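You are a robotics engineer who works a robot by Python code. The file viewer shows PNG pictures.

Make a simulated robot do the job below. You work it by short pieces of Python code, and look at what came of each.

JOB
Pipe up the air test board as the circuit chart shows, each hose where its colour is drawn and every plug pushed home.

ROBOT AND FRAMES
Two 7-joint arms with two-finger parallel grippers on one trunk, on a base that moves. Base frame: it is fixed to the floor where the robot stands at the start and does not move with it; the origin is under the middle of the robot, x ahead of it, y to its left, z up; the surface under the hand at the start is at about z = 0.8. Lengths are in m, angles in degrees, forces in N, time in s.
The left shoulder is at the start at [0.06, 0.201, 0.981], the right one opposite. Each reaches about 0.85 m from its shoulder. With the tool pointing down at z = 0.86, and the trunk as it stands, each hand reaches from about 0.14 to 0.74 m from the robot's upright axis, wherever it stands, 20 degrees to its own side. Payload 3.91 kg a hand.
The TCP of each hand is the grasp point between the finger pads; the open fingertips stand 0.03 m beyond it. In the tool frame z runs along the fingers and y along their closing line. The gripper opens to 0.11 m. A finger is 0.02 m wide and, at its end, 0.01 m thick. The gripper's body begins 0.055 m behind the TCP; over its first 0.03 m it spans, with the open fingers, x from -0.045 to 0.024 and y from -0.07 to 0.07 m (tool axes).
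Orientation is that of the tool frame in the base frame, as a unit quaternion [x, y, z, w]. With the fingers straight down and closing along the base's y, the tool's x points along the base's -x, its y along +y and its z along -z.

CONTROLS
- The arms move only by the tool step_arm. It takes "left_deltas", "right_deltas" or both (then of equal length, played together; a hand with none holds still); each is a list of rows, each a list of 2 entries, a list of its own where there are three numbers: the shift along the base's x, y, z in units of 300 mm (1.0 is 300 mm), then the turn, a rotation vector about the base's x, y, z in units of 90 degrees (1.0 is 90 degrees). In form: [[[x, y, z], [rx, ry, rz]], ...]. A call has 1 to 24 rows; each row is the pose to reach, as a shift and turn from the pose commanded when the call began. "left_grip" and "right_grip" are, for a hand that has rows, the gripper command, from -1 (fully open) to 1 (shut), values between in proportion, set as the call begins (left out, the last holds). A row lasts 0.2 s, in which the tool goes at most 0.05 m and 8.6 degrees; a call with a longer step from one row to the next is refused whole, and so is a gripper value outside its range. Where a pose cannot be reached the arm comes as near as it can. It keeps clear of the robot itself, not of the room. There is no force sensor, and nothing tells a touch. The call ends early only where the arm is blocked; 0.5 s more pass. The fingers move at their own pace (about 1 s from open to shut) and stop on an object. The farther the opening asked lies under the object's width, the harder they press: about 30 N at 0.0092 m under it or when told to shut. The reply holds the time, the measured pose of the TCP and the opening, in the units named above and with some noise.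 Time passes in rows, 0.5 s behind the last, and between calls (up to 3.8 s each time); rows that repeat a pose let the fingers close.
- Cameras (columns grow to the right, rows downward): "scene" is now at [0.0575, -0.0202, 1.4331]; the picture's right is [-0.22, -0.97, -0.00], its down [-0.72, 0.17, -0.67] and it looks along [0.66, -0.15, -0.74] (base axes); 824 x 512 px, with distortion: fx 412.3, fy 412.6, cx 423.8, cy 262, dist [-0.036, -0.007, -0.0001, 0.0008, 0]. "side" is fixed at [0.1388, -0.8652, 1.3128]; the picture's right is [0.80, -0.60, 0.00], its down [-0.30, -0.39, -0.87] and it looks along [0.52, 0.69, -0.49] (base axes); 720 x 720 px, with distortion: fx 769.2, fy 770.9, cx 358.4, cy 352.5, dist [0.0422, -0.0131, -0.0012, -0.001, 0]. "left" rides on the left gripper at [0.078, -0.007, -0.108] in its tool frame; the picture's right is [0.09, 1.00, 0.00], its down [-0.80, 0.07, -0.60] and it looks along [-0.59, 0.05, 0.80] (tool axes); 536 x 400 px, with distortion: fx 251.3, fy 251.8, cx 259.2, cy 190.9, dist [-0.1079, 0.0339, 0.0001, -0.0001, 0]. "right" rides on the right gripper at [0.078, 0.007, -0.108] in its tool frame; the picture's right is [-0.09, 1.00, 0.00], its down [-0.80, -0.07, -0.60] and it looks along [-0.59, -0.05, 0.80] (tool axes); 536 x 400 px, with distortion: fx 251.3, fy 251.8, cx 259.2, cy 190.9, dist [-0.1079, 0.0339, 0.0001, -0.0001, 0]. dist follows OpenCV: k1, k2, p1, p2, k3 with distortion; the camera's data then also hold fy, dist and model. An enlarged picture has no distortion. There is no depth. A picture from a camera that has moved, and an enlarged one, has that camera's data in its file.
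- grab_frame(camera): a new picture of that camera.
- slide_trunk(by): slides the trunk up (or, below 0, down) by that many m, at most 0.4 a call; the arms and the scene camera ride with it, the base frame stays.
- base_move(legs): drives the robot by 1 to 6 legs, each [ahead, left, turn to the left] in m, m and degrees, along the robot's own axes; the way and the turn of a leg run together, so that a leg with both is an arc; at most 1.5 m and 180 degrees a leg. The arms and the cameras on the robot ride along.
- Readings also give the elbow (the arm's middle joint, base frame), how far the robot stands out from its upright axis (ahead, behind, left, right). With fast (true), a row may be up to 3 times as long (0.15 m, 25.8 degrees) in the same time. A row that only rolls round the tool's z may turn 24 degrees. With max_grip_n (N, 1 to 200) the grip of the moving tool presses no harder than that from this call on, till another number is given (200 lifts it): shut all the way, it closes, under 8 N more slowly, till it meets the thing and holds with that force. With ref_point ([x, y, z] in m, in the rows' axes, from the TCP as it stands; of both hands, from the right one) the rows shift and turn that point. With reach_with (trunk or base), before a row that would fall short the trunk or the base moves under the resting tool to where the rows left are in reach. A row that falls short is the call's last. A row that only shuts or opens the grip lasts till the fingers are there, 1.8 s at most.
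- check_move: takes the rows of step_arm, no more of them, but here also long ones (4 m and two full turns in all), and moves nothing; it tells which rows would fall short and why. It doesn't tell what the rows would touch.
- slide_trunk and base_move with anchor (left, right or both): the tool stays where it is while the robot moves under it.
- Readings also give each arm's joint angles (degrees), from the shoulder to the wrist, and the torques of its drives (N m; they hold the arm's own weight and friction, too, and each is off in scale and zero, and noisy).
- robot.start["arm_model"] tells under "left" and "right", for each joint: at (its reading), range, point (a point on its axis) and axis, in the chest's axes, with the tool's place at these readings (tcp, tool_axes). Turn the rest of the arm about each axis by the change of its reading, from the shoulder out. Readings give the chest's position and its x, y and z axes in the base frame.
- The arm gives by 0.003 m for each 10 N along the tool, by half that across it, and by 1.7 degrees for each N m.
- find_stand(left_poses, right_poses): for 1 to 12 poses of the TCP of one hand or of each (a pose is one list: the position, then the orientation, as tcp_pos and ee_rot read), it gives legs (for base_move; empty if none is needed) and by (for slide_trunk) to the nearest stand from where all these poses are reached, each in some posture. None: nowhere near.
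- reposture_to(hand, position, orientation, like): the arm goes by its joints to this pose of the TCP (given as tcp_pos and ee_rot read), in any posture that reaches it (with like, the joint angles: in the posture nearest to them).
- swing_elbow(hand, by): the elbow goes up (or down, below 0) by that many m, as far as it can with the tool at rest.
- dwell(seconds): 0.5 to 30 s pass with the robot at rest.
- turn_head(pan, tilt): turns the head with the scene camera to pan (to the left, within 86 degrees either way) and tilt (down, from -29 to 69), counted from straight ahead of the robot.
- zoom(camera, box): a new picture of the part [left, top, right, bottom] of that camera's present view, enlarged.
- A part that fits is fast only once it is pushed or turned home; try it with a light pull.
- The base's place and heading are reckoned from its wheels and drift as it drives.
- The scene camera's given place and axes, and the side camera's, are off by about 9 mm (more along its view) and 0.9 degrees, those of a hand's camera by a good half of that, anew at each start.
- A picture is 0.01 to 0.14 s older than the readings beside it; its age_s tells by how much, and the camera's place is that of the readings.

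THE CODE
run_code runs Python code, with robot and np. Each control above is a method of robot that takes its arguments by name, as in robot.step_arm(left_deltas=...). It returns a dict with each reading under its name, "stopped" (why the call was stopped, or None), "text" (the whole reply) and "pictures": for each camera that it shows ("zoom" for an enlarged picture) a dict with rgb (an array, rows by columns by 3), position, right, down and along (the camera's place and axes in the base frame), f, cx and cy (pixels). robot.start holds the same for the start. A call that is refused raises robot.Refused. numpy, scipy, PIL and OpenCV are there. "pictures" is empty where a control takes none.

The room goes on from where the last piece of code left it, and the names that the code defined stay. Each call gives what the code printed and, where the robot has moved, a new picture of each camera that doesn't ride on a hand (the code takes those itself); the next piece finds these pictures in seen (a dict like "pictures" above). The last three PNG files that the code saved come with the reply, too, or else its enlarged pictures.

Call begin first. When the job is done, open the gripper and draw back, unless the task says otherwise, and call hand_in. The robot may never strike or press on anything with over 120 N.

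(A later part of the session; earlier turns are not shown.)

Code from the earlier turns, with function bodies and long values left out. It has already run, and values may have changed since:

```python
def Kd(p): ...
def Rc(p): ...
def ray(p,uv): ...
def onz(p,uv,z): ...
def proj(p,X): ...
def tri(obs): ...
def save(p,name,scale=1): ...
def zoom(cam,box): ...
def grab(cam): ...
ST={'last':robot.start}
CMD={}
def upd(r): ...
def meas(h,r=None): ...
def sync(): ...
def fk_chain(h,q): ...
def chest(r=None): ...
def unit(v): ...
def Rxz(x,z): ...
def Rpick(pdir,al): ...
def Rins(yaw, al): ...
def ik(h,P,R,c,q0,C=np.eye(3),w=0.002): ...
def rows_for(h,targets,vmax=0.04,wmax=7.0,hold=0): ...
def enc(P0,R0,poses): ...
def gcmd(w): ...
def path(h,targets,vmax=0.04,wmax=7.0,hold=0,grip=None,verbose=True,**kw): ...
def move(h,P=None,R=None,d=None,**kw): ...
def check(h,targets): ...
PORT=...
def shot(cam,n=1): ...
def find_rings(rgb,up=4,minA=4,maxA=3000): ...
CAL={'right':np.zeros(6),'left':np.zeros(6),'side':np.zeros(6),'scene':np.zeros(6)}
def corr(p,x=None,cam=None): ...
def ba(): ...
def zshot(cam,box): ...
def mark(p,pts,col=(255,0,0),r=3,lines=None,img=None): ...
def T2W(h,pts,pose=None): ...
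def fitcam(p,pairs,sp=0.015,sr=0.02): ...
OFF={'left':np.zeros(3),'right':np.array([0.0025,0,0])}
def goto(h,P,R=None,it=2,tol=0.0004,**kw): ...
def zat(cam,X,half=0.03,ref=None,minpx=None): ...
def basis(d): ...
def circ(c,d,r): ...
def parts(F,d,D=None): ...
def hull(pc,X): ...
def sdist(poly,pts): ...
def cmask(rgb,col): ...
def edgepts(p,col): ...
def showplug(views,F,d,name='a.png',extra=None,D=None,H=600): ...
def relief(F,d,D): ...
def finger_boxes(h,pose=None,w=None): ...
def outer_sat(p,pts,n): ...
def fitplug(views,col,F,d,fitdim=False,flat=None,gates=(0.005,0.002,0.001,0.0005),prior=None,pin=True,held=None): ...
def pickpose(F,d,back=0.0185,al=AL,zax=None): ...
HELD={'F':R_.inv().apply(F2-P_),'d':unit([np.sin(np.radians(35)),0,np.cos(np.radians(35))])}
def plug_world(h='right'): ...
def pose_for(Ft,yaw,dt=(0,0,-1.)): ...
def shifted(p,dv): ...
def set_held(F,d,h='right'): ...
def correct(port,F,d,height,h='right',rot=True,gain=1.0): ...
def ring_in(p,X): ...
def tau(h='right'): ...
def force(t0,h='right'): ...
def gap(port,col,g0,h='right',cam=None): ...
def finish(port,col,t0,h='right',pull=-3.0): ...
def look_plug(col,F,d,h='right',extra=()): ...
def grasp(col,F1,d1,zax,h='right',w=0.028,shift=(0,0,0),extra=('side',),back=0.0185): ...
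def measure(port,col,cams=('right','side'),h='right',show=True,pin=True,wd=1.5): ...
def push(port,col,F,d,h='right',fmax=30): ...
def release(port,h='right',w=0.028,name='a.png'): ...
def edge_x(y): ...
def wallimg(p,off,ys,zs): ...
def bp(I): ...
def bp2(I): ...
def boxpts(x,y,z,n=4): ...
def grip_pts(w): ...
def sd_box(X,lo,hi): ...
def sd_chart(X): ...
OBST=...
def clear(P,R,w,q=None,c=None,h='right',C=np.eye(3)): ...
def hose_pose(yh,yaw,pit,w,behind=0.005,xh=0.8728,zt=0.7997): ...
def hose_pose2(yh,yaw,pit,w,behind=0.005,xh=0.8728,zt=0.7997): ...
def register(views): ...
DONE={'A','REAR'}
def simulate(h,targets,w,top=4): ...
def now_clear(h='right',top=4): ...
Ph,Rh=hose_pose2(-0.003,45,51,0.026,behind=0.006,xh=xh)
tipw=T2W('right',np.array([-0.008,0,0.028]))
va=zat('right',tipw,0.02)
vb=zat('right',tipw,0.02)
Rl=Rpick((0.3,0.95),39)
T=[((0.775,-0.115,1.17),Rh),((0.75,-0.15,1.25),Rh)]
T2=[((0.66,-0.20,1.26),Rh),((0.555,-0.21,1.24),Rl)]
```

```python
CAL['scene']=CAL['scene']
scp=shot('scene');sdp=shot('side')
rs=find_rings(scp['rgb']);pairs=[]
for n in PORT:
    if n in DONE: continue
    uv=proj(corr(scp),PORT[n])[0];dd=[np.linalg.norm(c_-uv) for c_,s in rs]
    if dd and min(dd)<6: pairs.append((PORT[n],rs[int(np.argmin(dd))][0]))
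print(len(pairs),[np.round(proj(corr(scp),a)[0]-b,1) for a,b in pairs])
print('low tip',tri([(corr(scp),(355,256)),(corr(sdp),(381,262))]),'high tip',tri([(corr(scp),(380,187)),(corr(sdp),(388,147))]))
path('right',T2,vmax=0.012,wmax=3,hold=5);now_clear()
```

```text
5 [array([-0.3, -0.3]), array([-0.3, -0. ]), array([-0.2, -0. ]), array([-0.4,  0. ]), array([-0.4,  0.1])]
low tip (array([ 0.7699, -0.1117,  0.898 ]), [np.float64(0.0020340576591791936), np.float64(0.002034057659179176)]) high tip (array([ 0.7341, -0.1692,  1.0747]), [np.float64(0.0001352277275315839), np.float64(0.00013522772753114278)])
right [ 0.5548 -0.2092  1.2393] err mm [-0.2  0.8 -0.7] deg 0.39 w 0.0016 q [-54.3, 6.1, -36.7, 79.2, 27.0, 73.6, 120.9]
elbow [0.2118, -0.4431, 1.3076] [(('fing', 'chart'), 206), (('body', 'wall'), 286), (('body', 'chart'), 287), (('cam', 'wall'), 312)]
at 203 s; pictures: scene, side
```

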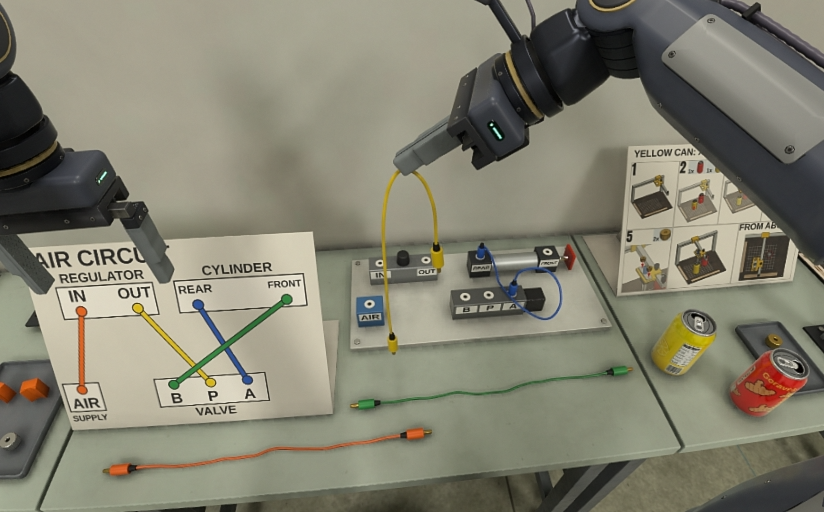

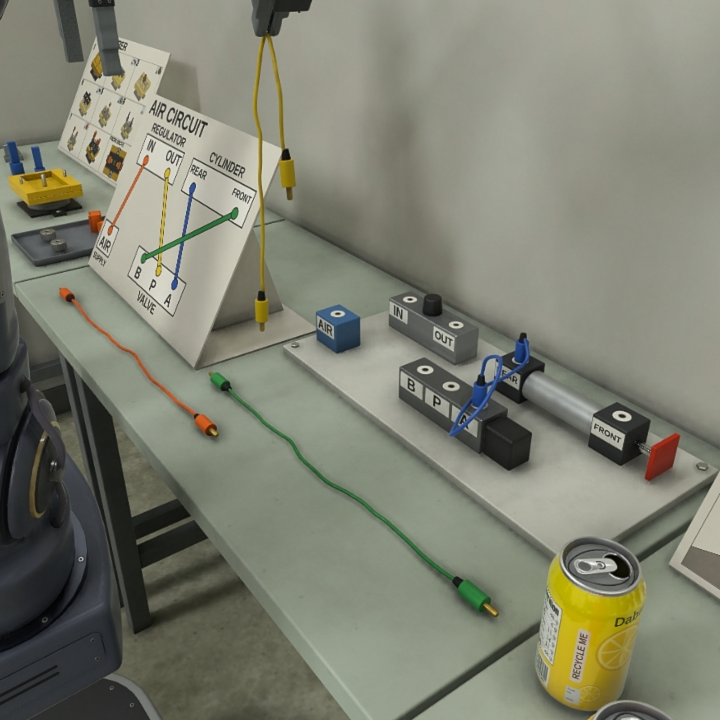

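```python
T=[((0.575,-0.165,1.20),Rl),((0.575,-0.165,1.152),Rl),((0.575,-0.22,1.135),Rl),((0.555,-0.32,1.07),Rl),((0.49,-0.42,0.99),Rl)]
T3=[((0.46,-0.46,0.975),Rl),((0.475,-0.41,0.94),Rl),((0.48,-0.385,0.86),Rl)]
simulate('right',T+T3,0.002,4);check('right',T+T3)
path('right',T[:1],vmax=0.008,hold=10)
path('right',T[1:],vmax=0.01,hold=2);now_clear()
```

```text
end q [ -6.  27. -49. 124.  58.  66.  24.] [(('body', 'table'), 58), (('body', 'board'), 106), (('flange', 'table'), 106), (('fing', 'chart'), 113)]
every row is in reach
right [ 0.5726 -0.1656  1.1996] err mm [-2.4 -0.6 -0.4] deg 0.39 w 0.0016 q [-53.5, 11.5, -35.1, 83.5, 31.1, 65.4, 117.6]
right [ 0.4899 -0.4202  0.9898] err mm [-0.1 -0.2 -0.2] deg 0.33 w 0.0016 q [-18.7, 4.0, -52.9, 112.9, 36.6, 73.6, 57.3]
elbow [0.2101, -0.4624, 1.2991] [(('fing', 'blue'), 158), (('body', 'blue'), 167), (('fing', 'board'), 183), (('fing', 'valve'), 184)]
at 221 s; pictures: scene, side
```

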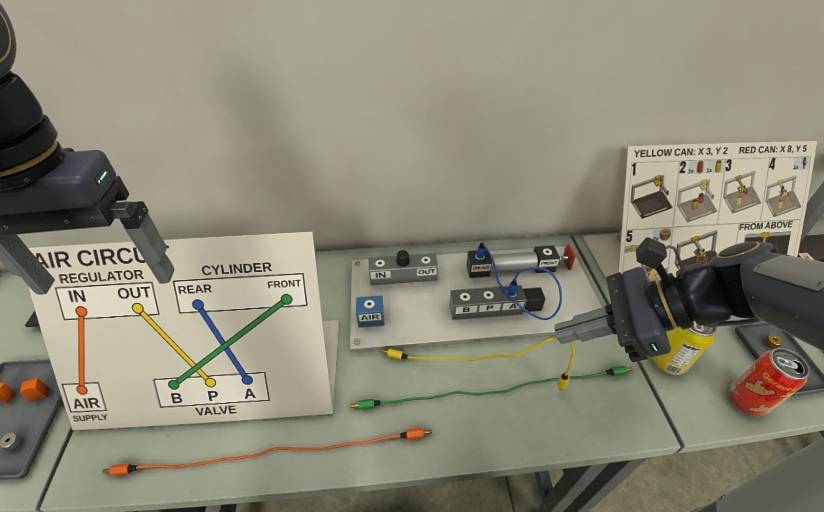

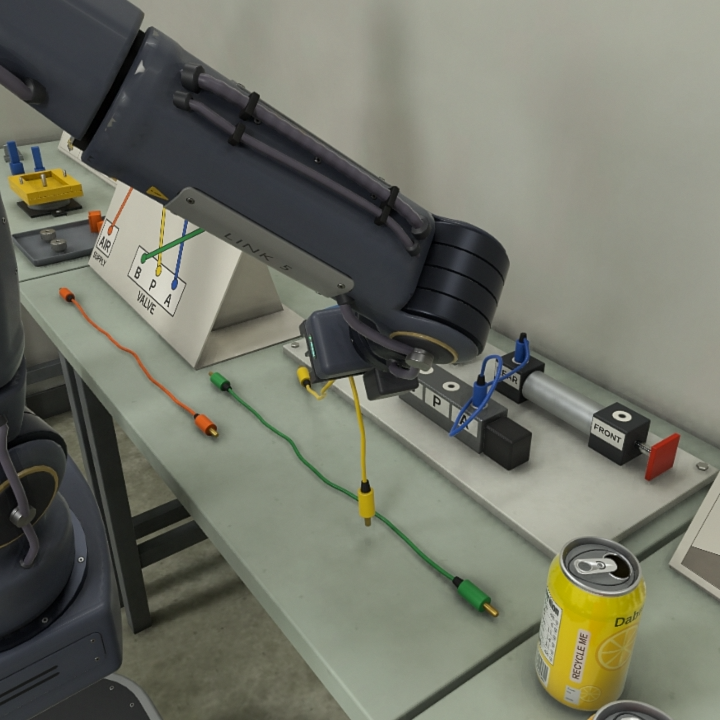

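```python
def sd_cyl(X,c,r,top):
    q=np.stack([np.linalg.norm(X[:,:2]-c,axis=1)-r,X[:,2]-top],1);return np.linalg.norm(np.maximum(q,0),axis=1)+np.minimum(q.max(1),0)
print('red can',onz(corr(scp),(790,360),0.917))
OBST['canY']=lambda X:sd_cyl(X,np.array([0.523,-0.663]),0.034,0.92)
rc=onz(corr(scp),(790,360),0.917)[:2]
OBST['canR']=lambda X:sd_cyl(X,rc,0.034,0.92)
OBST['chart2']=lambda X:sd_box(X,(0.68,-1.05,0.8),(0.88,-0.635,1.05))
T3=[((0.46,-0.46,0.975),Rl),((0.47,-0.42,0.945),Rl),((0.475,-0.39,0.88),Rl),((0.475,-0.385,0.845),Rl)]
simulate('right',T3,0.002,4)
path('right',T3,vmax=0.008,hold=2);now_clear()
move('right',grip=gcmd(0.03),hold=4)
move('right',d=(0,0.02,0.10),vmax=0.02)
move('right',(0.53,-0.22,0.95),vmax=0.03)
```

```text
red can [ 0.4315 -0.7668  0.917 ]
end q [ -3.  29. -47. 125.  60.  64.  21.] [(('body', 'table'), 43), (('fore', 'canY'), 76), (('wrist', 'canY'), 78), (('flange', 'table'), 91)]
right [ 0.4744 -0.3831  0.8448] err mm [-0.6  1.9 -0.2] deg 0.33 w 0.0015 q [-5.1, 29.3, -49.7, 125.6, 60.7, 65.5, 19.9]
elbow [0.3519, -0.4411, 1.2618] [(('body', 'table'), 43), (('fore', 'canY'), 79), (('wrist', 'canY'), 80), (('flange', 'table'), 91)]
right [ 0.4741 -0.3842  0.8451] err mm [-0.9  0.8  0.1] deg 0.39 w 0.0307 q [-5.2, 29.4, -49.6, 125.5, 60.7, 65.5, 20.1]
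right [ 0.4751 -0.3652  0.9439] err mm [ 0.1 -0.2 -1.1] deg 0.39 w 0.0307 q [-24.7, 6.2, -54.4, 124.7, 43.0, 61.9, 51.0]
right [ 0.5302 -0.2179  0.9504] err mm [0.2 2.1 0.4] deg 0.39 w 0.0307 q [-40.9, 17.7, -42.7, 123.6, 62.7, 46.3, 59.4]
at 234 s; pictures: scene, side
```

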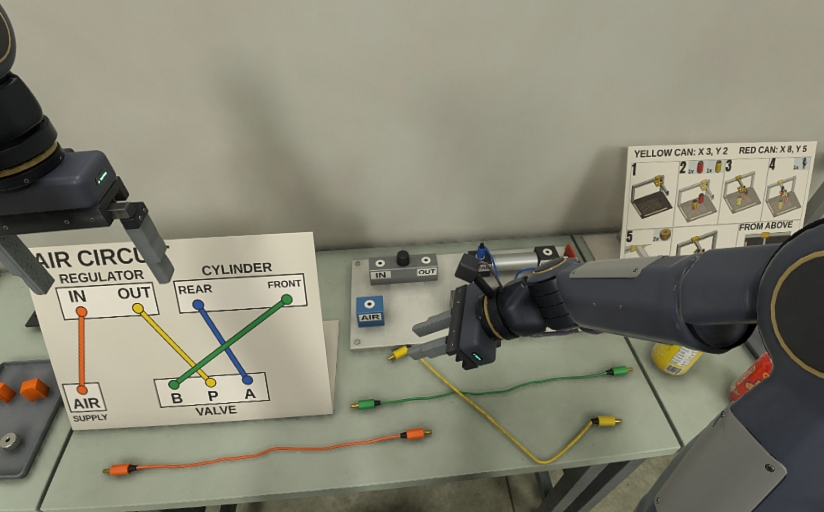

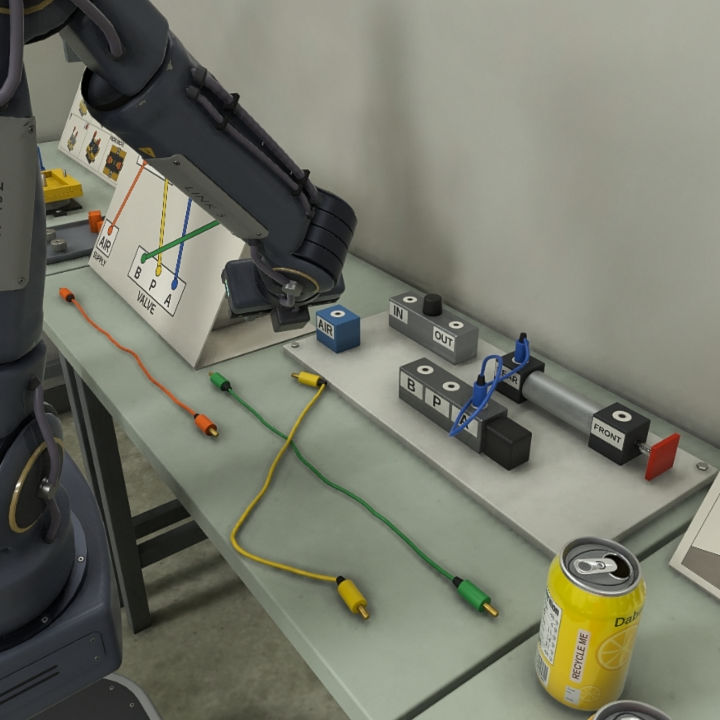

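```python
scp=shot('scene');sdp=shot('side')
def rough(p,back,tip,z=0.807):
    a=onz(corr(p),back,z);b=onz(corr(p),tip,z);d=unit(b-a);return b-0.014*d,d
FyL,dyL=rough(sdp,(322,383),(293,375));FyR,dyR=rough(sdp,(344,584),(365,616))
vs=[zat('side',FyL,0.04),zat('scene',FyL,0.04)];FyL,dyL,_=fitplug(vs[:1],'yellow',FyL,dyL,flat=0.807,pin=False);showplug(vs,FyL,dyL)
vs=[zat('side',FyR,0.04),zat('scene',FyR,0.04)];FyR,dyR,_=fitplug(vs,'yellow',FyR,dyR,flat=0.807,pin=False);showplug(vs,FyR,dyR,'b.png')
for F,d in((FyL,dyL),(FyR,dyR)):
    Pp,Rp=pickpose(F,d,zax=0.807);cl=clear(Pp,Rp,0.028);print(Pp,[(k,round(cl[k]*1000)) for k in sorted(cl,key=cl.get)[:5]])
```

```text
plug F [ 0.595  -0.1674  0.807 ] d [-0.4113  0.9115 -0.    ] med res mm 0.058 [(136, 0)] 
plug F [ 0.4243 -0.5084  0.8068] d [-0.1517 -0.9884  0.0023] med res mm 0.073 [(181, 0), (99, 0)] 
[ 0.6094 -0.1994  0.8264] [(('wrist', 'blue'), -18), (('fing', 'board'), -11), (('body', 'valve'), -5), (('body', 'board'), 7), (('flange', 'valve'), 9)]
[ 0.4297 -0.4736  0.8264] [(('body', 'table'), 19), (('flange', 'table'), 65), (('wrist', 'table'), 86), (('body', 'board'), 109), (('cam', 'table'), 132)]
at 234 s; pictures: a.png, b.png
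```

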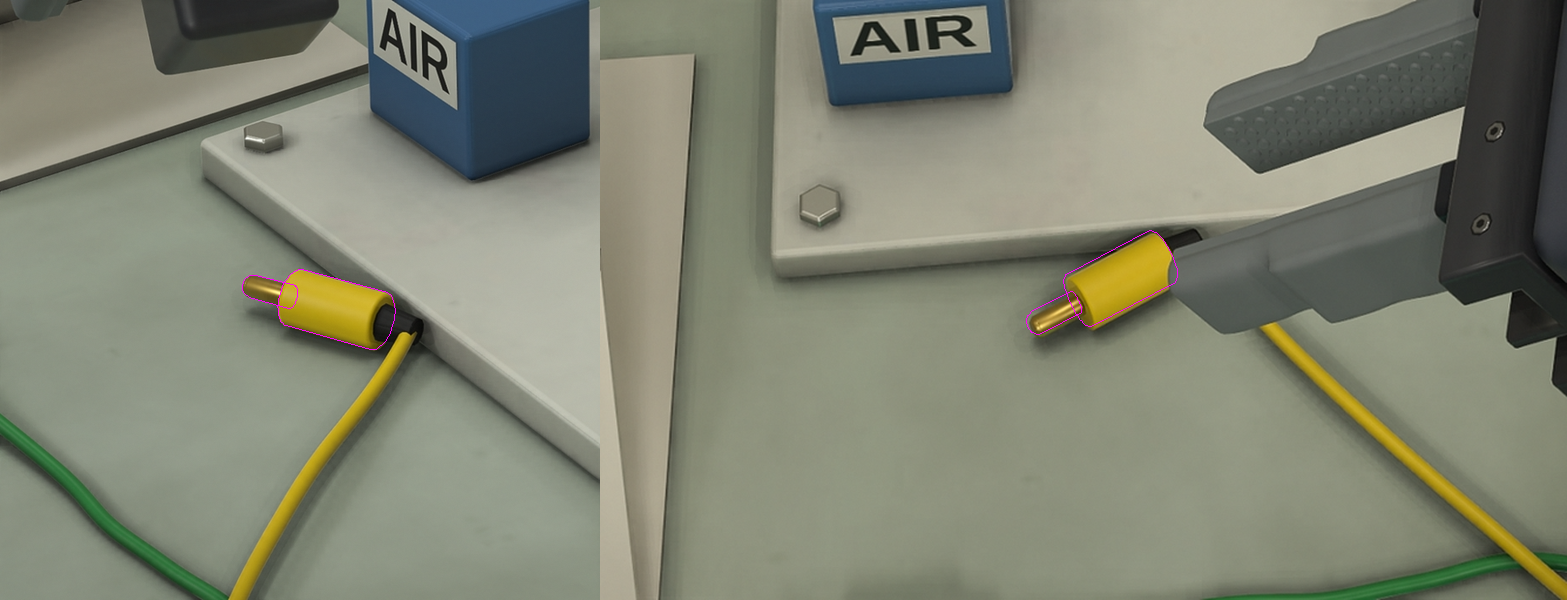

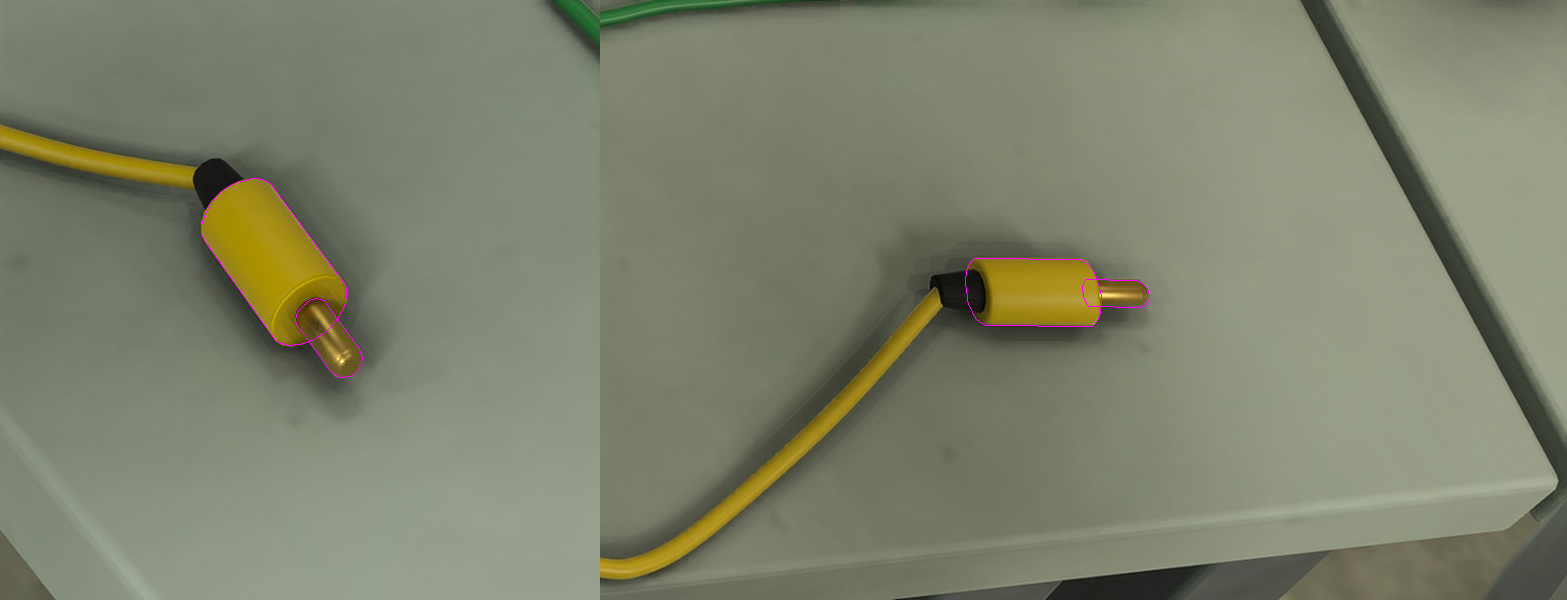

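```python
move('right',(0.56,-0.25,1.03),Rins(-30,10),vmax=0.03,grip=gcmd(0.09))
r=upd(robot.base_move(legs=[[-0.10,-0.05,0]])); print(r['robot x, y, heading'],r['stopped']); sync();OFF['right']=np.zeros(3)
move('right',(0.64,-0.30,1.03),Rins(0,5),hold=3);va=shot('right')
move('right',(0.66,-0.24,0.99),Rins(20,20),hold=3);vb=shot('right')
move('right',(0.66,-0.40,1.0),Rins(-15,20),hold=3);vc=shot('right')
REG2=register([va,vb,vc]);print(PORT)
```

```text
right [ 0.5585 -0.2494  1.0314] err mm [-1.5  0.6  1.4] deg 0.18 w 0.0904 q [-66.3, 24.3, -47.4, 95.4, -9.4, 68.7, 53.5]
[0.0254, -0.2037, -0.1] None
right [ 0.6383 -0.3019  1.033 ] err mm [-1.7 -1.9  3. ] deg 0.24 w 0.0904 q [-30.8, 50.2, -30.5, 46.1, 2.6, 86.4, 9.2]
right [ 0.6558 -0.242   0.9906] err mm [-4.2 -2.   0.6] deg 0.41 w 0.0904 q [-34.1, 47.7, -25.1, 61.7, 0.7, 58.7, -4.6]
right [ 0.6567 -0.4014  0.9966] err mm [-3.3 -1.4 -3.4] deg 0.19 w 0.0904 q [-31.8, 42.7, -40.1, 66.7, 0.4, 58.6, 15.9]
15 shift mm [-0.6686 -0.3469  0.2588] deg 0.23505492407849105 rms 0.29371203810142915
side [13.3276  1.2008 -7.4175] [0.1412 0.1804 0.7232] [ 0.1  0.   0.1  0.2 -0.  -0.1 -0.  -0.1 -0.  -0.  -0.3 -0.2  0.2 -0.1  0.   0.2]
{'AIR': array([ 0.6801, -0.1311,  0.8562]), 'IN': array([ 0.7846, -0.1569,  0.8551]), 'OUT': array([ 0.7815, -0.2511,  0.8555]), 'B': array([ 0.6748, -0.3109,  0.8551]), 'P': array([ 0.6734, -0.356 ,  0.8551]), 'A': array([ 0.6722, -0.4013,  0.8545]), 'REAR': array([ 0.7787, -0.3642,  0.8545]), 'FRONT': array([ 0.7743, -0.5098,  0.854 ])}
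at 244 s; pictures: scene, side
```

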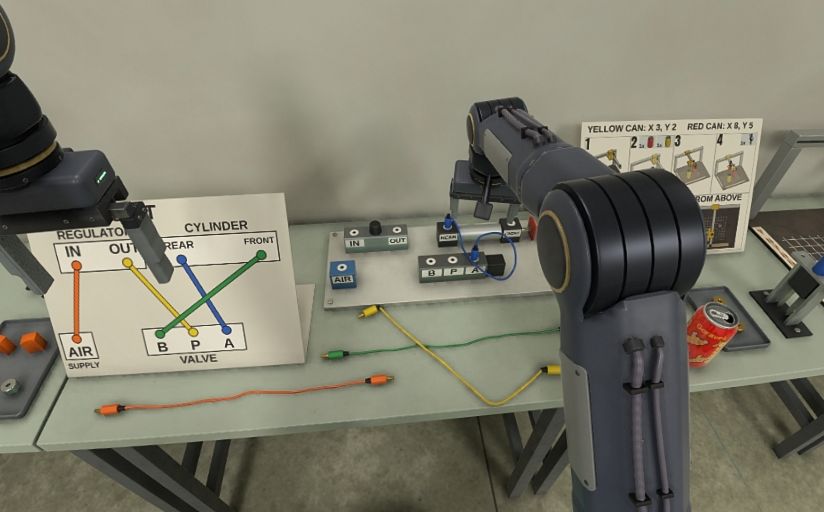

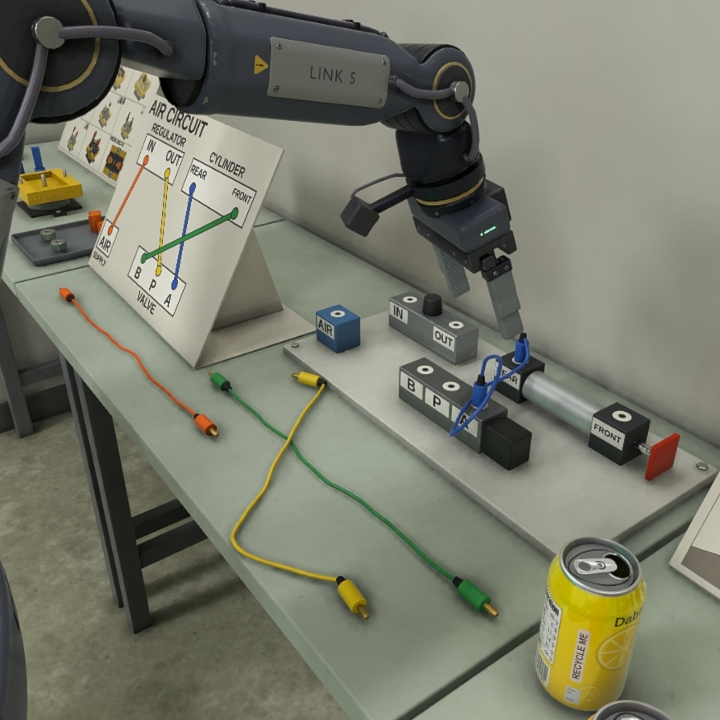

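```python
def neutral(h,P,R,seed):
    c,C=chest();q,e=ik(h,np.array(P,float),R,c,np.array(seed,float),C);print('like',np.round(q),e)
    r=upd(robot.reposture_to(hand=h,position=list(map(float,P)),orientation=R.as_quat().tolist(),like=q.tolist()));print(r['stopped'],r[h+'_joint angles'],r[h+'_tcp_pos'])
    CMD[h]=meas(h);OFF[h]=np.zeros(3)
move('right',(0.55,-0.42,1.08),Rins(0,10))
neutral('right',(0.55,-0.42,1.08),Rins(0,10),[-8,25,0,75,-20,70,12])
sdp=shot('side');FyR,dyR=rough(sdp,(344,584),(365,616))
vs=[zat('side',FyR,0.04)];FyR,dyR,_=fitplug(vs,'yellow',FyR,dyR,flat=0.807,pin=False)
Pp,Rp=pickpose(FyR,dyR,zax=0.807)
T=[(Pp+[0.02,0,0.14],Rp),(Pp+[0,0,0.045],Rp)]
simulate('right',T,0.03);check('right',T+[(Pp,Rp)])
path('right',T[:1],vmax=0.03,grip=gcmd(0.03));goto('right',*T[1],vmax=0.025,hold=3,it=0)
F1,d1=look_plug('yellow',FyR,dyR,extra=['side'])
```

```text
right [ 0.5485 -0.4196  1.0805] err mm [-1.5  0.4  0.5] deg 0.33 w 0.0904 q [-36.9, 24.5, -37.9, 73.7, -5.3, 76.8, 1.6]
like [-11.  22.   0.  73. -22.  80.  13.] 5.384655478958703e-07
None [-11.9, 21.6, -0.1, 73.1, -21.9, 79.9, 12.7] [0.5505, -0.4202, 1.0811]
plug F [ 0.4245 -0.5099  0.8069] d [-0.1439 -0.9896  0.0024] med res mm 0.115 [(180, 0)] 
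end q [-15.  43.  -1. 109. -64.  86. -24.] [(('body', 'table'), 64), (('flange', 'table'), 110), (('body', 'board'), 128), (('fore', 'table'), 129)]
every row is in reach
right [ 0.4499 -0.4764  0.964 ] err mm [ 0.3 -1.3 -2.4] deg 0.1 w 0.0296 q [-18.0, 33.0, -0.1, 101.8, -61.7, 95.8, -37.4]
right at [ 0.4293 -0.4734  0.8683] err [-0.3  1.7 -3.1] rot err [ 0.01 -0.03 -0.03] w 0.0296 q [-15.7, 42.9, -1.7, 109.0, -63.7, 85.3, -23.6]
plug F [ 0.4244 -0.5098  0.8055] d [-0.1484 -0.9889  0.0054] med res mm 0.027 [(220, 0)] 
in tool [-0.0303 -0.0004  0.0661] [0.5783 0.004  0.8158]
at 253 s; pictures: scene, side, a.png
```

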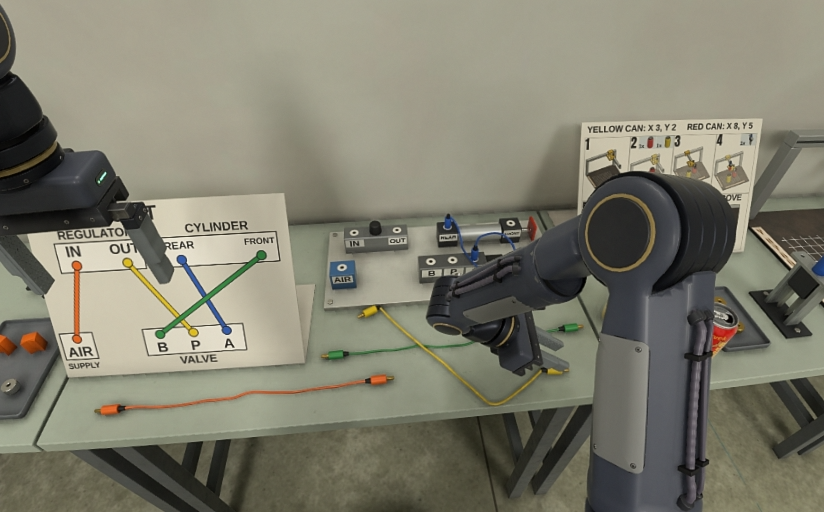

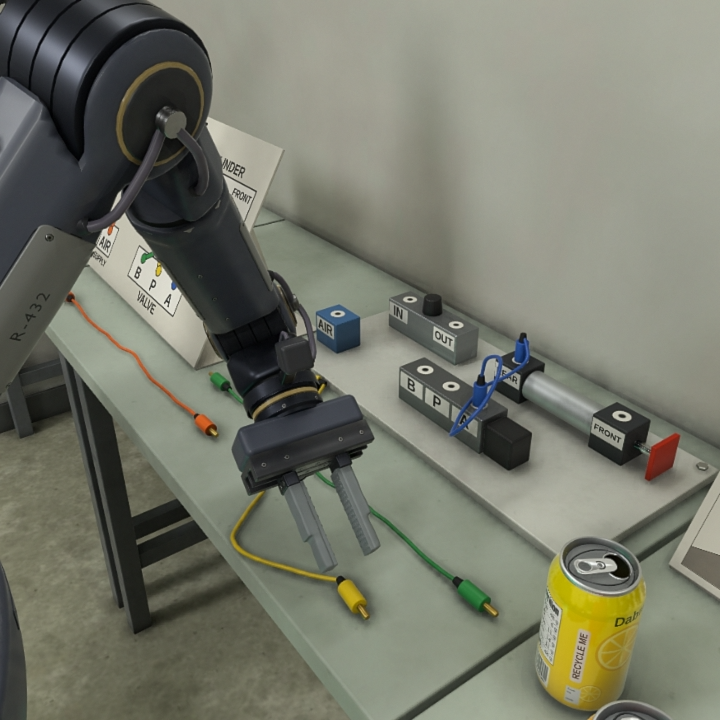

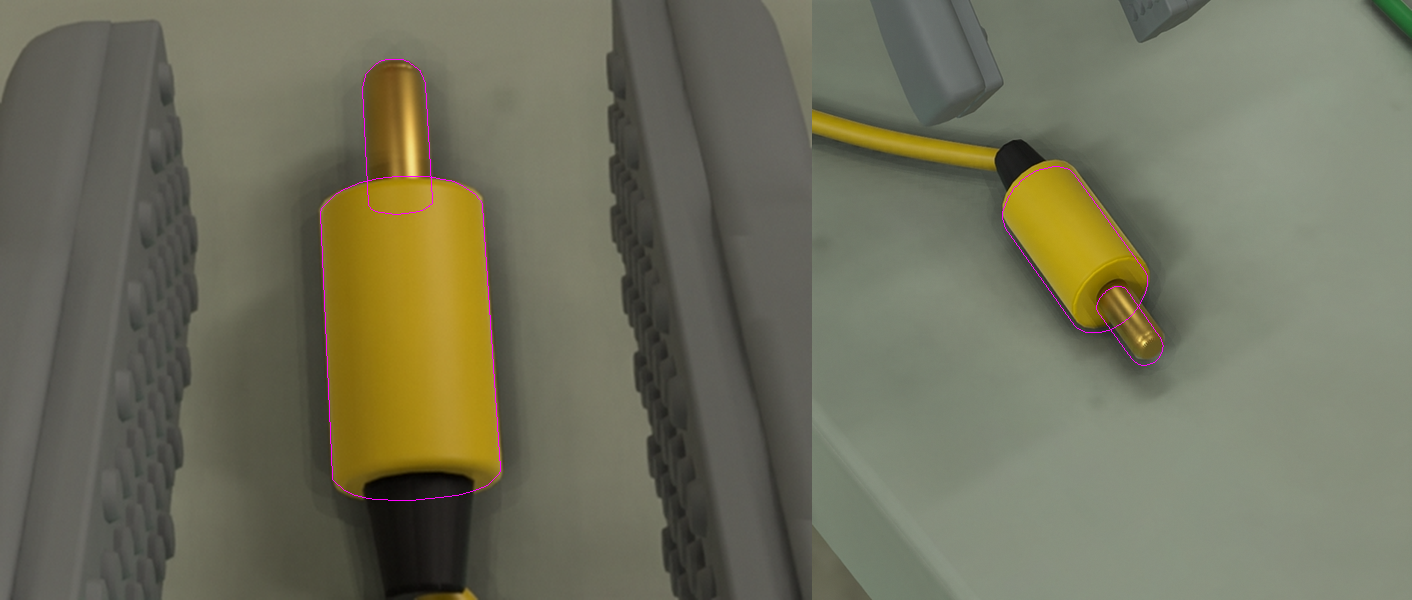

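```python
grasp('yellow',F1,d1,0.8058)
HELD['d']=unit([np.sin(np.radians(35)),0,np.cos(np.radians(35))])
Rm=Rins(0,35);Rhi=Rins(0,70)
T=[(CMD['right'][0]+[0,0,0.05],CMD['right'][1]),((0.50,-0.40,1.02),Rins(20,35)),((0.56,-0.27,1.18),Rins(0,55)),((0.56,-0.24,1.29),Rhi),((0.44,-0.54,1.29),Rhi),((0.44,-0.54,1.24),Rhi),((0.45,-0.40,1.14),Rins(0,55)),((0.55,-0.33,1.02),Rins(-10,35))]
simulate('right',T,0.014);check('right',T)
```

```text
right at [ 0.43   -0.4782  0.8382] err [ 0.4 -3.2  1. ] rot err [ 0.1   0.18 -0.25] w 0.0281 q [-14.4, 47.3, -2.8, 108.5, -64.9, 82.4, -20.7]
plug F [ 0.4248 -0.5086  0.8057] d [-0.1491 -0.9887  0.0185] med res mm 0.052 [(258, 0)] 
right at [ 0.4312 -0.4721  0.8307] err [1.2 1.7 0.5] rot err [ 0.1   0.18 -0.21] w 0.0281 q [-14.6, 48.8, -2.7, 108.1, -64.8, 82.1, -19.6]
right at [ 0.4314 -0.4719  0.8264] err [1.4 1.9 1.2] rot err [0.02 0.04 0.05] w 0.0275 q [-13.6, 49.6, -1.7, 108.0, -65.7, 82.1, -18.6]
force [0.2 4.8 5.2]
right [ 0.4314 -0.4728  0.8259] err mm [2.1 2.3 0.7] deg 0.26 w 0.0133 q [-13.6, 49.5, -1.8, 108.2, -65.8, 82.0, -18.5]
plug F [ 0.4245 -0.5112  0.8057] d [-0.1743 -0.9776  0.1176] med res mm 0.1 [(240, 0)] 
{'F': array([0.0057, 0.0013, 0.0436]), 'd': array([0.5711, 0.0302, 0.8203])}
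end q [-22.  19.   3. 101. -53.  48.  61.] [(('body', 'table'), 35), (('flange', 'table'), 80), (('fore', 'table'), 99), (('wrist', 'table'), 101)]
every row is in reach
at 260 s; pictures: scene, side, a.png
```

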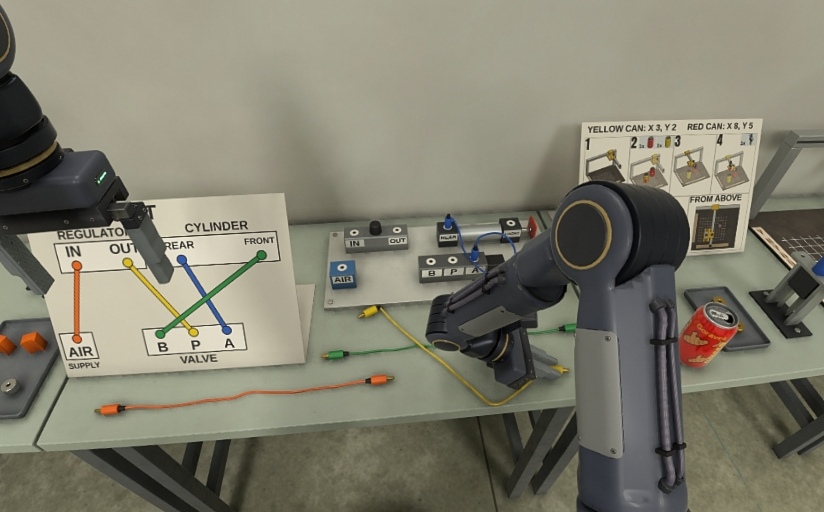

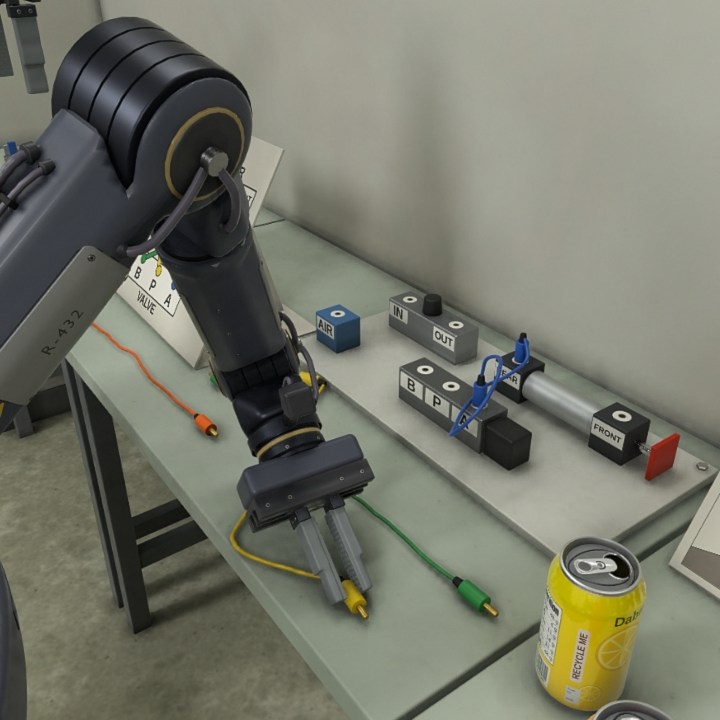

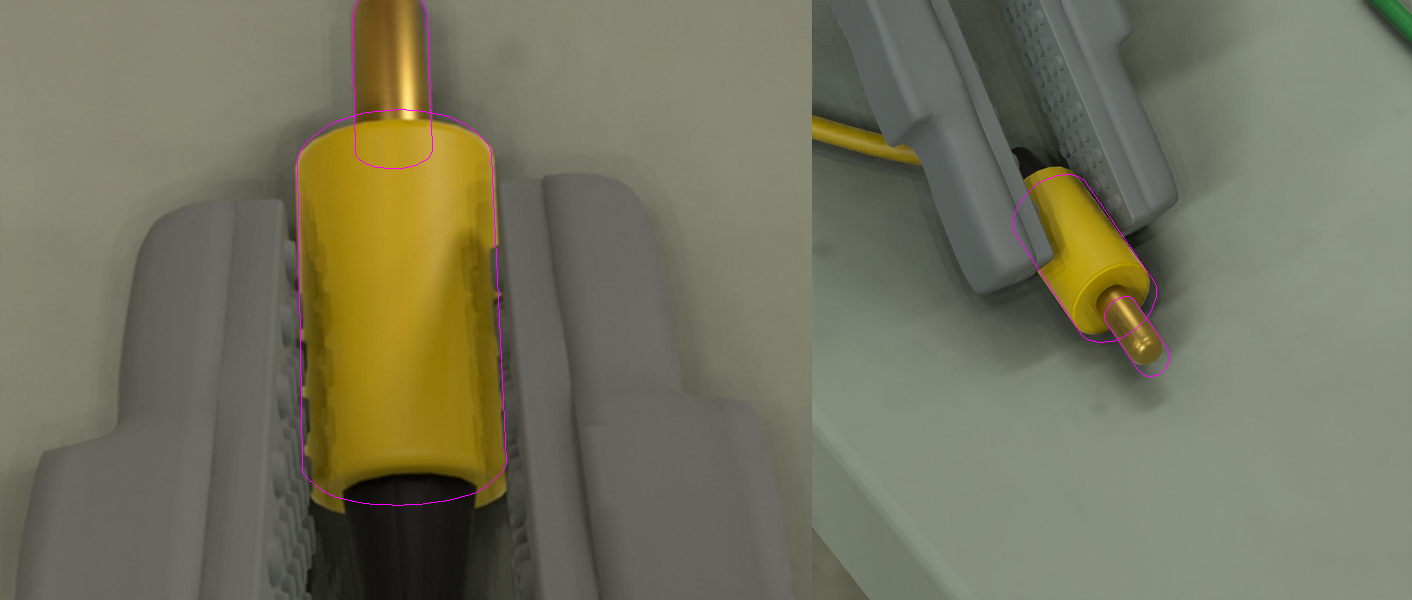

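```python
HELD['F']=np.array([0.0058,-0.0004,0.042])
path('right',T[:1],vmax=0.012)
path('right',T[1:3]+[((0.575,-0.225,1.24),Rhi),((0.565,-0.24,1.31),Rhi)],vmax=0.016,wmax=5,hold=4)
```

```text
right [ 0.4299 -0.4738  0.8748] err mm [ 0.6  1.3 -0.4] deg 0.14 w 0.0133 q [-15.3, 42.2, -1.0, 108.7, -63.5, 86.3, -24.2]
right [ 0.5644 -0.2383  1.3093] err mm [-0.6  1.7 -0.7] deg 0.04 w 0.0132 q [-35.9, 16.7, 13.5, 74.6, -72.1, 57.7, 57.6]
at 274 s; pictures: scene, side
```

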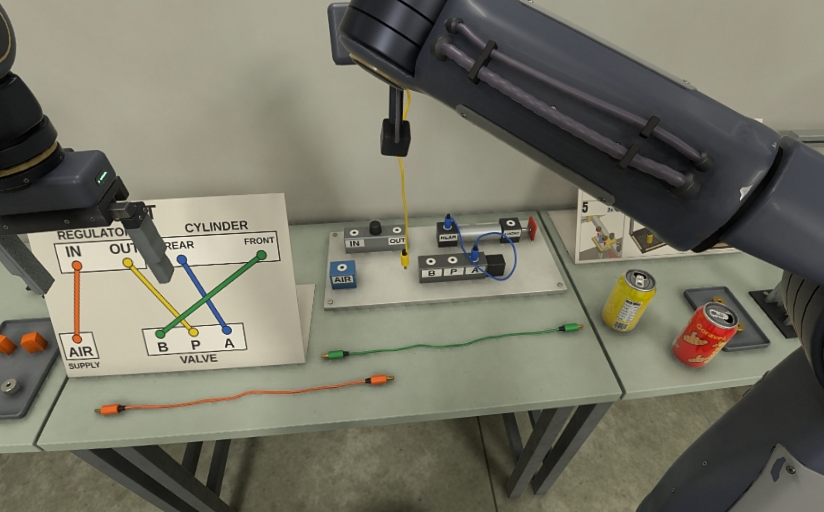

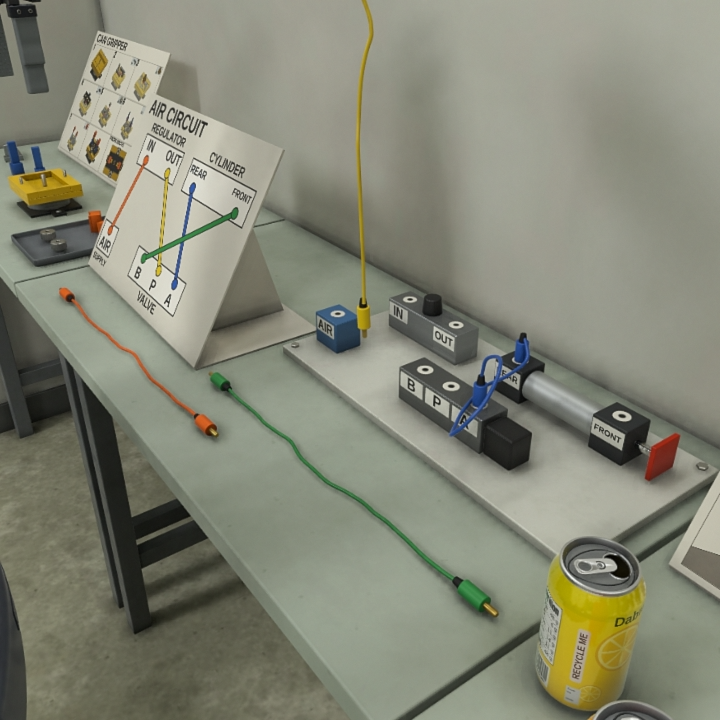

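```python
scp=shot('scene');sdp=shot('side')
print('tip',tri([(corr(scp),(405,269)),(corr(sdp),(364,338))]))
T=[((0.50,-0.30,1.31),Rhi),((0.435,-0.47,1.30),Rhi)]
check('right',T)
path('right',T,vmax=0.01,hold=2);upd(robot.dwell(seconds=3));print(ST['last']['right_joint angles'])
```

```text
tip (array([ 0.6277, -0.2553,  0.8882]), [np.float64(0.0008320020974577848), np.float64(0.0008320020974579157)])
every row is in reach
right [ 0.4334 -0.471   1.3006] err mm [-1.6 -1.   0.6] deg 0.16 w 0.0127 q [-31.2, -23.2, -3.5, 98.8, -48.2, 47.6, 27.1]
[-31.1, -23.2, -3.4, 98.8, -48.3, 47.6, 27.1]
at 289 s; pictures: scene, side
```

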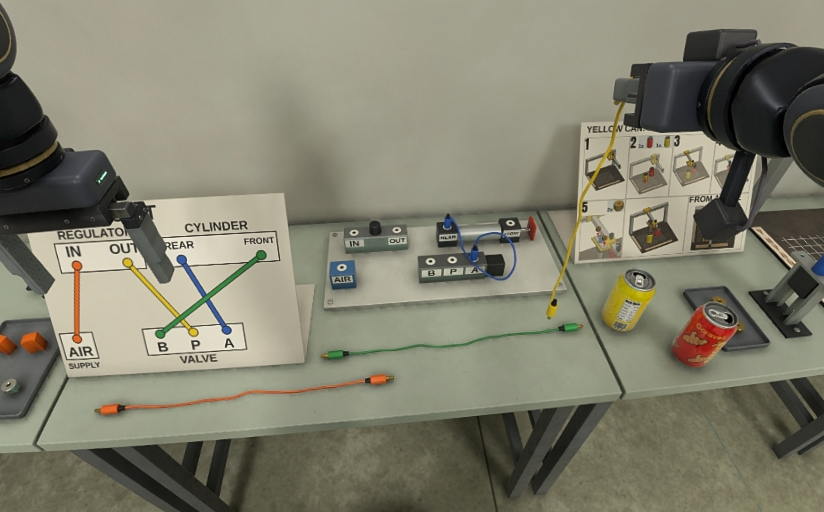

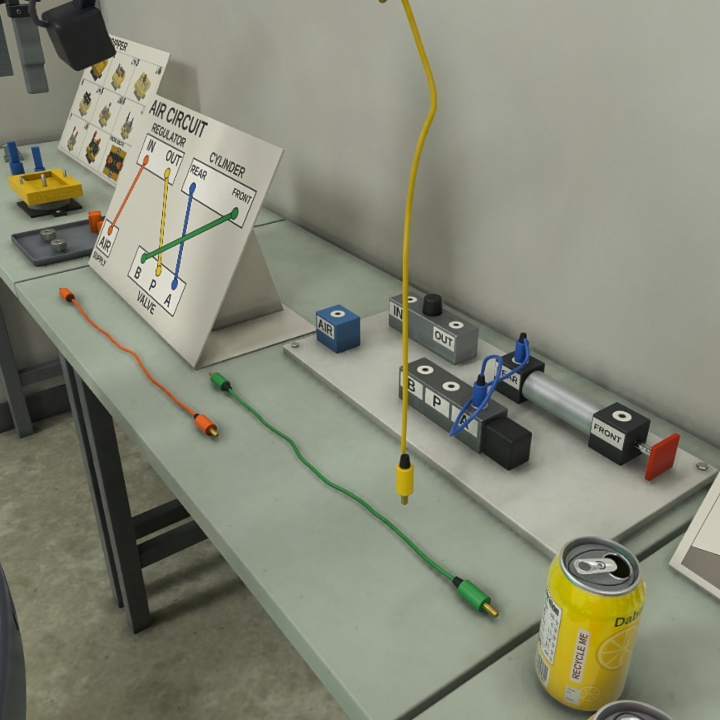

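```python
scp=shot('scene');sdp=shot('side')
print('tip',tri([(corr(scp),(549,320)),(corr(sdp),(404,503))]))
F,d=plug_world();va=zat('right',F-0.012*d,0.035);vb=zat('scene',F-0.012*d,0.05)
showplug([va,vb],F,d)
```

```text
tip (array([ 0.4855, -0.4928,  0.8747]), [np.float64(0.0014513625418421262), np.float64(0.0014513625418422873)])
at 295 s; pictures: a.png
```

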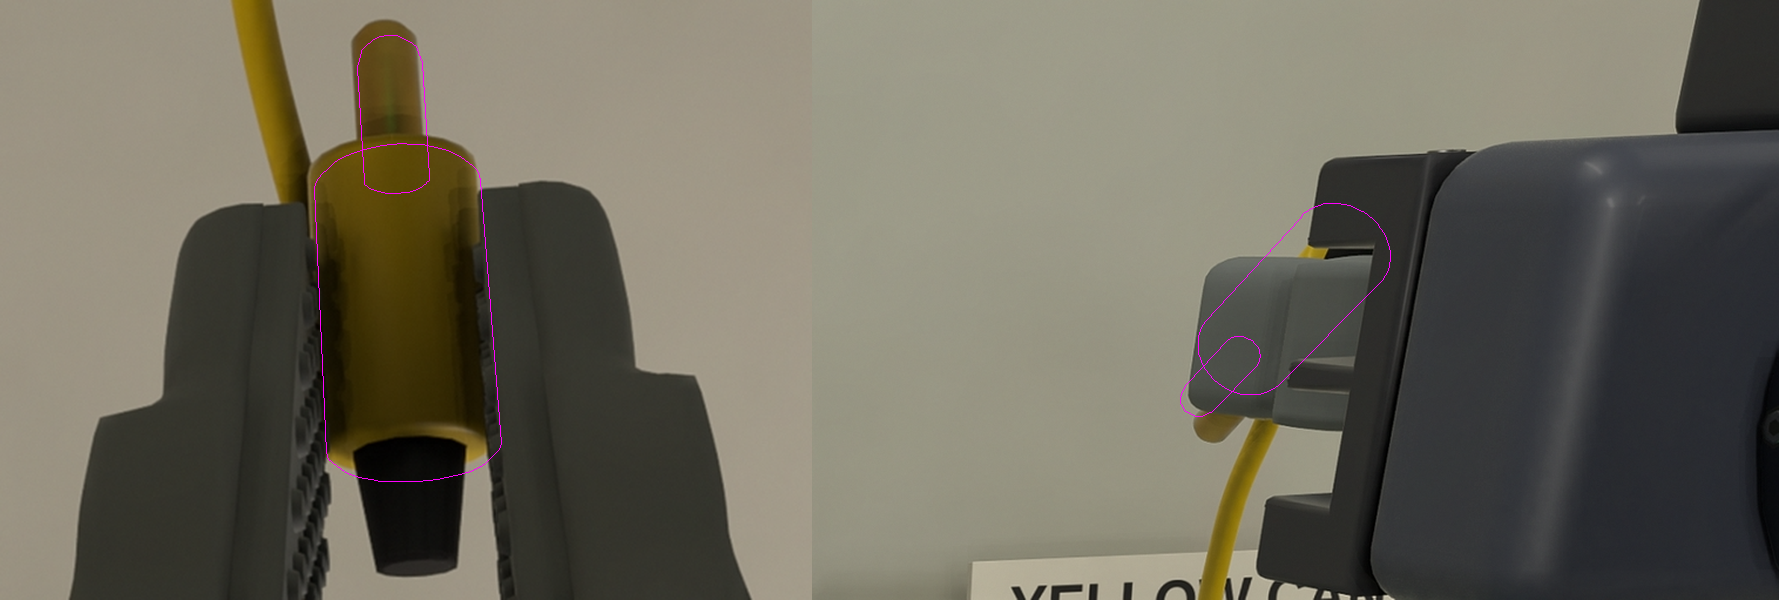

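```python
T=[((0.39,-0.505,1.27),Rhi),((0.385,-0.51,1.226),Rhi),((0.385,-0.45,1.205),Rins(0,66)),((0.42,-0.37,1.15),Rins(0,55)),((0.52,-0.34,1.06),Rins(-10,45)),((0.60,-0.345,0.97),Rins(-15,42))]
simulate('right',T,0.014);check('right',T)
path('right',T[:1],vmax=0.01,hold=5)
path('right',T[1:],vmax=0.014,wmax=4,hold=2)
F,d=plug_world();va=zat('right',F-0.012*d,0.035);vb=zat('side',F-0.012*d,0.035)
showplug([va,vb],F,d)
```

```text
end q [-17.  29.   4. 100. -73.  42.  81.] [(('fing', 'blue'), 50), (('fing', 'valve'), 93), (('fing', 'board'), 129), (('body', 'blue'), 131)]
every row is in reach
right [ 0.3903 -0.5053  1.2699] err mm [ 0.3 -0.3 -0.1] deg 0.16 w 0.0127 q [-31.4, -33.8, -6.3, 106.7, -46.7, 47.7, 22.5]
right [ 0.5975 -0.3439  0.9688] err mm [-2.5  1.1 -1.2] deg 0.29 w 0.0127 q [-13.6, 28.6, 8.4, 101.0, -75.7, 43.1, 83.2]
at 312 s; pictures: scene, side, a.png
```

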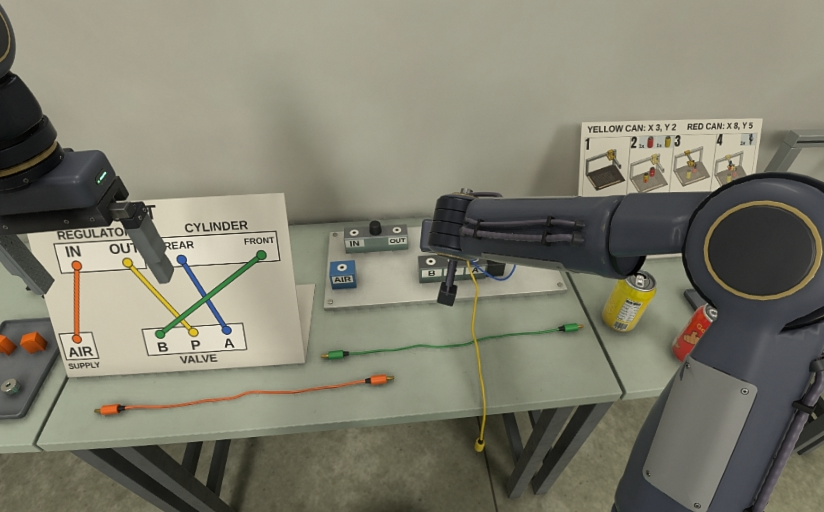

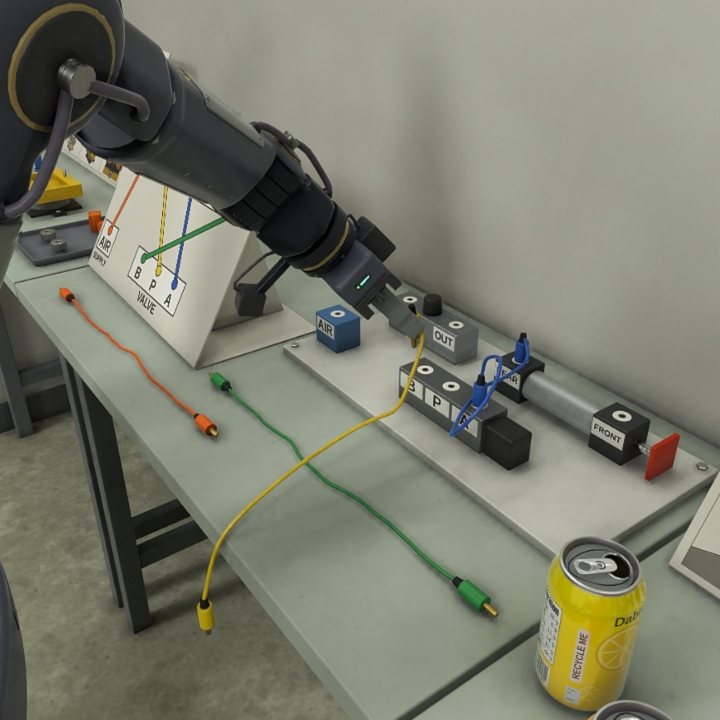

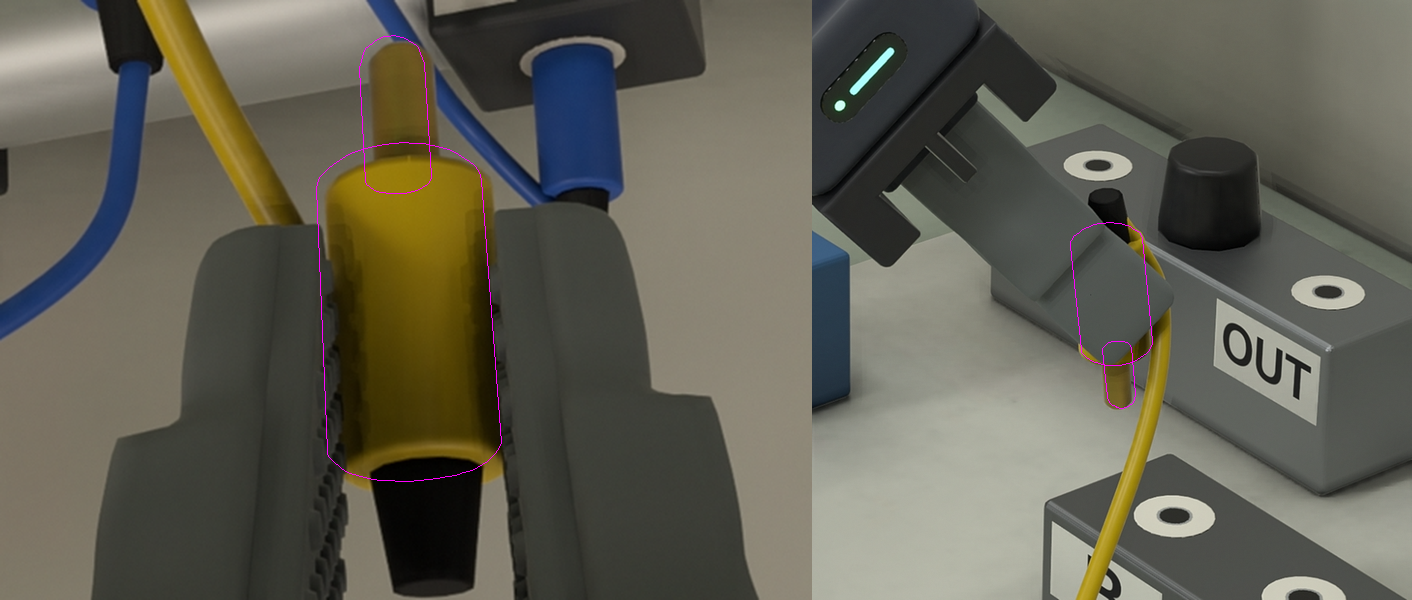

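```python
Rq=Rins(0,55)
T=[((0.52,-0.34,1.09),Rins(-5,48)),((0.42,-0.34,1.20),Rq),((0.40,-0.35,1.29),Rq),((0.41,-0.53,1.28),Rq)]
simulate('right',T,0.014);check('right',T)
path('right',T[:3],vmax=0.012,wmax=4,hold=3)
```

```text
end q [-25. -23.  -8.  89. -32.  63.   7.] [(('fing', 'blue'), 66), (('fing', 'valve'), 111), (('fing', 'board'), 144), (('body', 'blue'), 149)]
every row is in reach
right [ 0.3995 -0.3502  1.288 ] err mm [-0.5 -0.2 -2. ] deg 0.13 w 0.0127 q [-23.5, -12.3, 23.3, 92.0, -46.0, 71.1, 41.3]
at 321 s; pictures: scene, side
```

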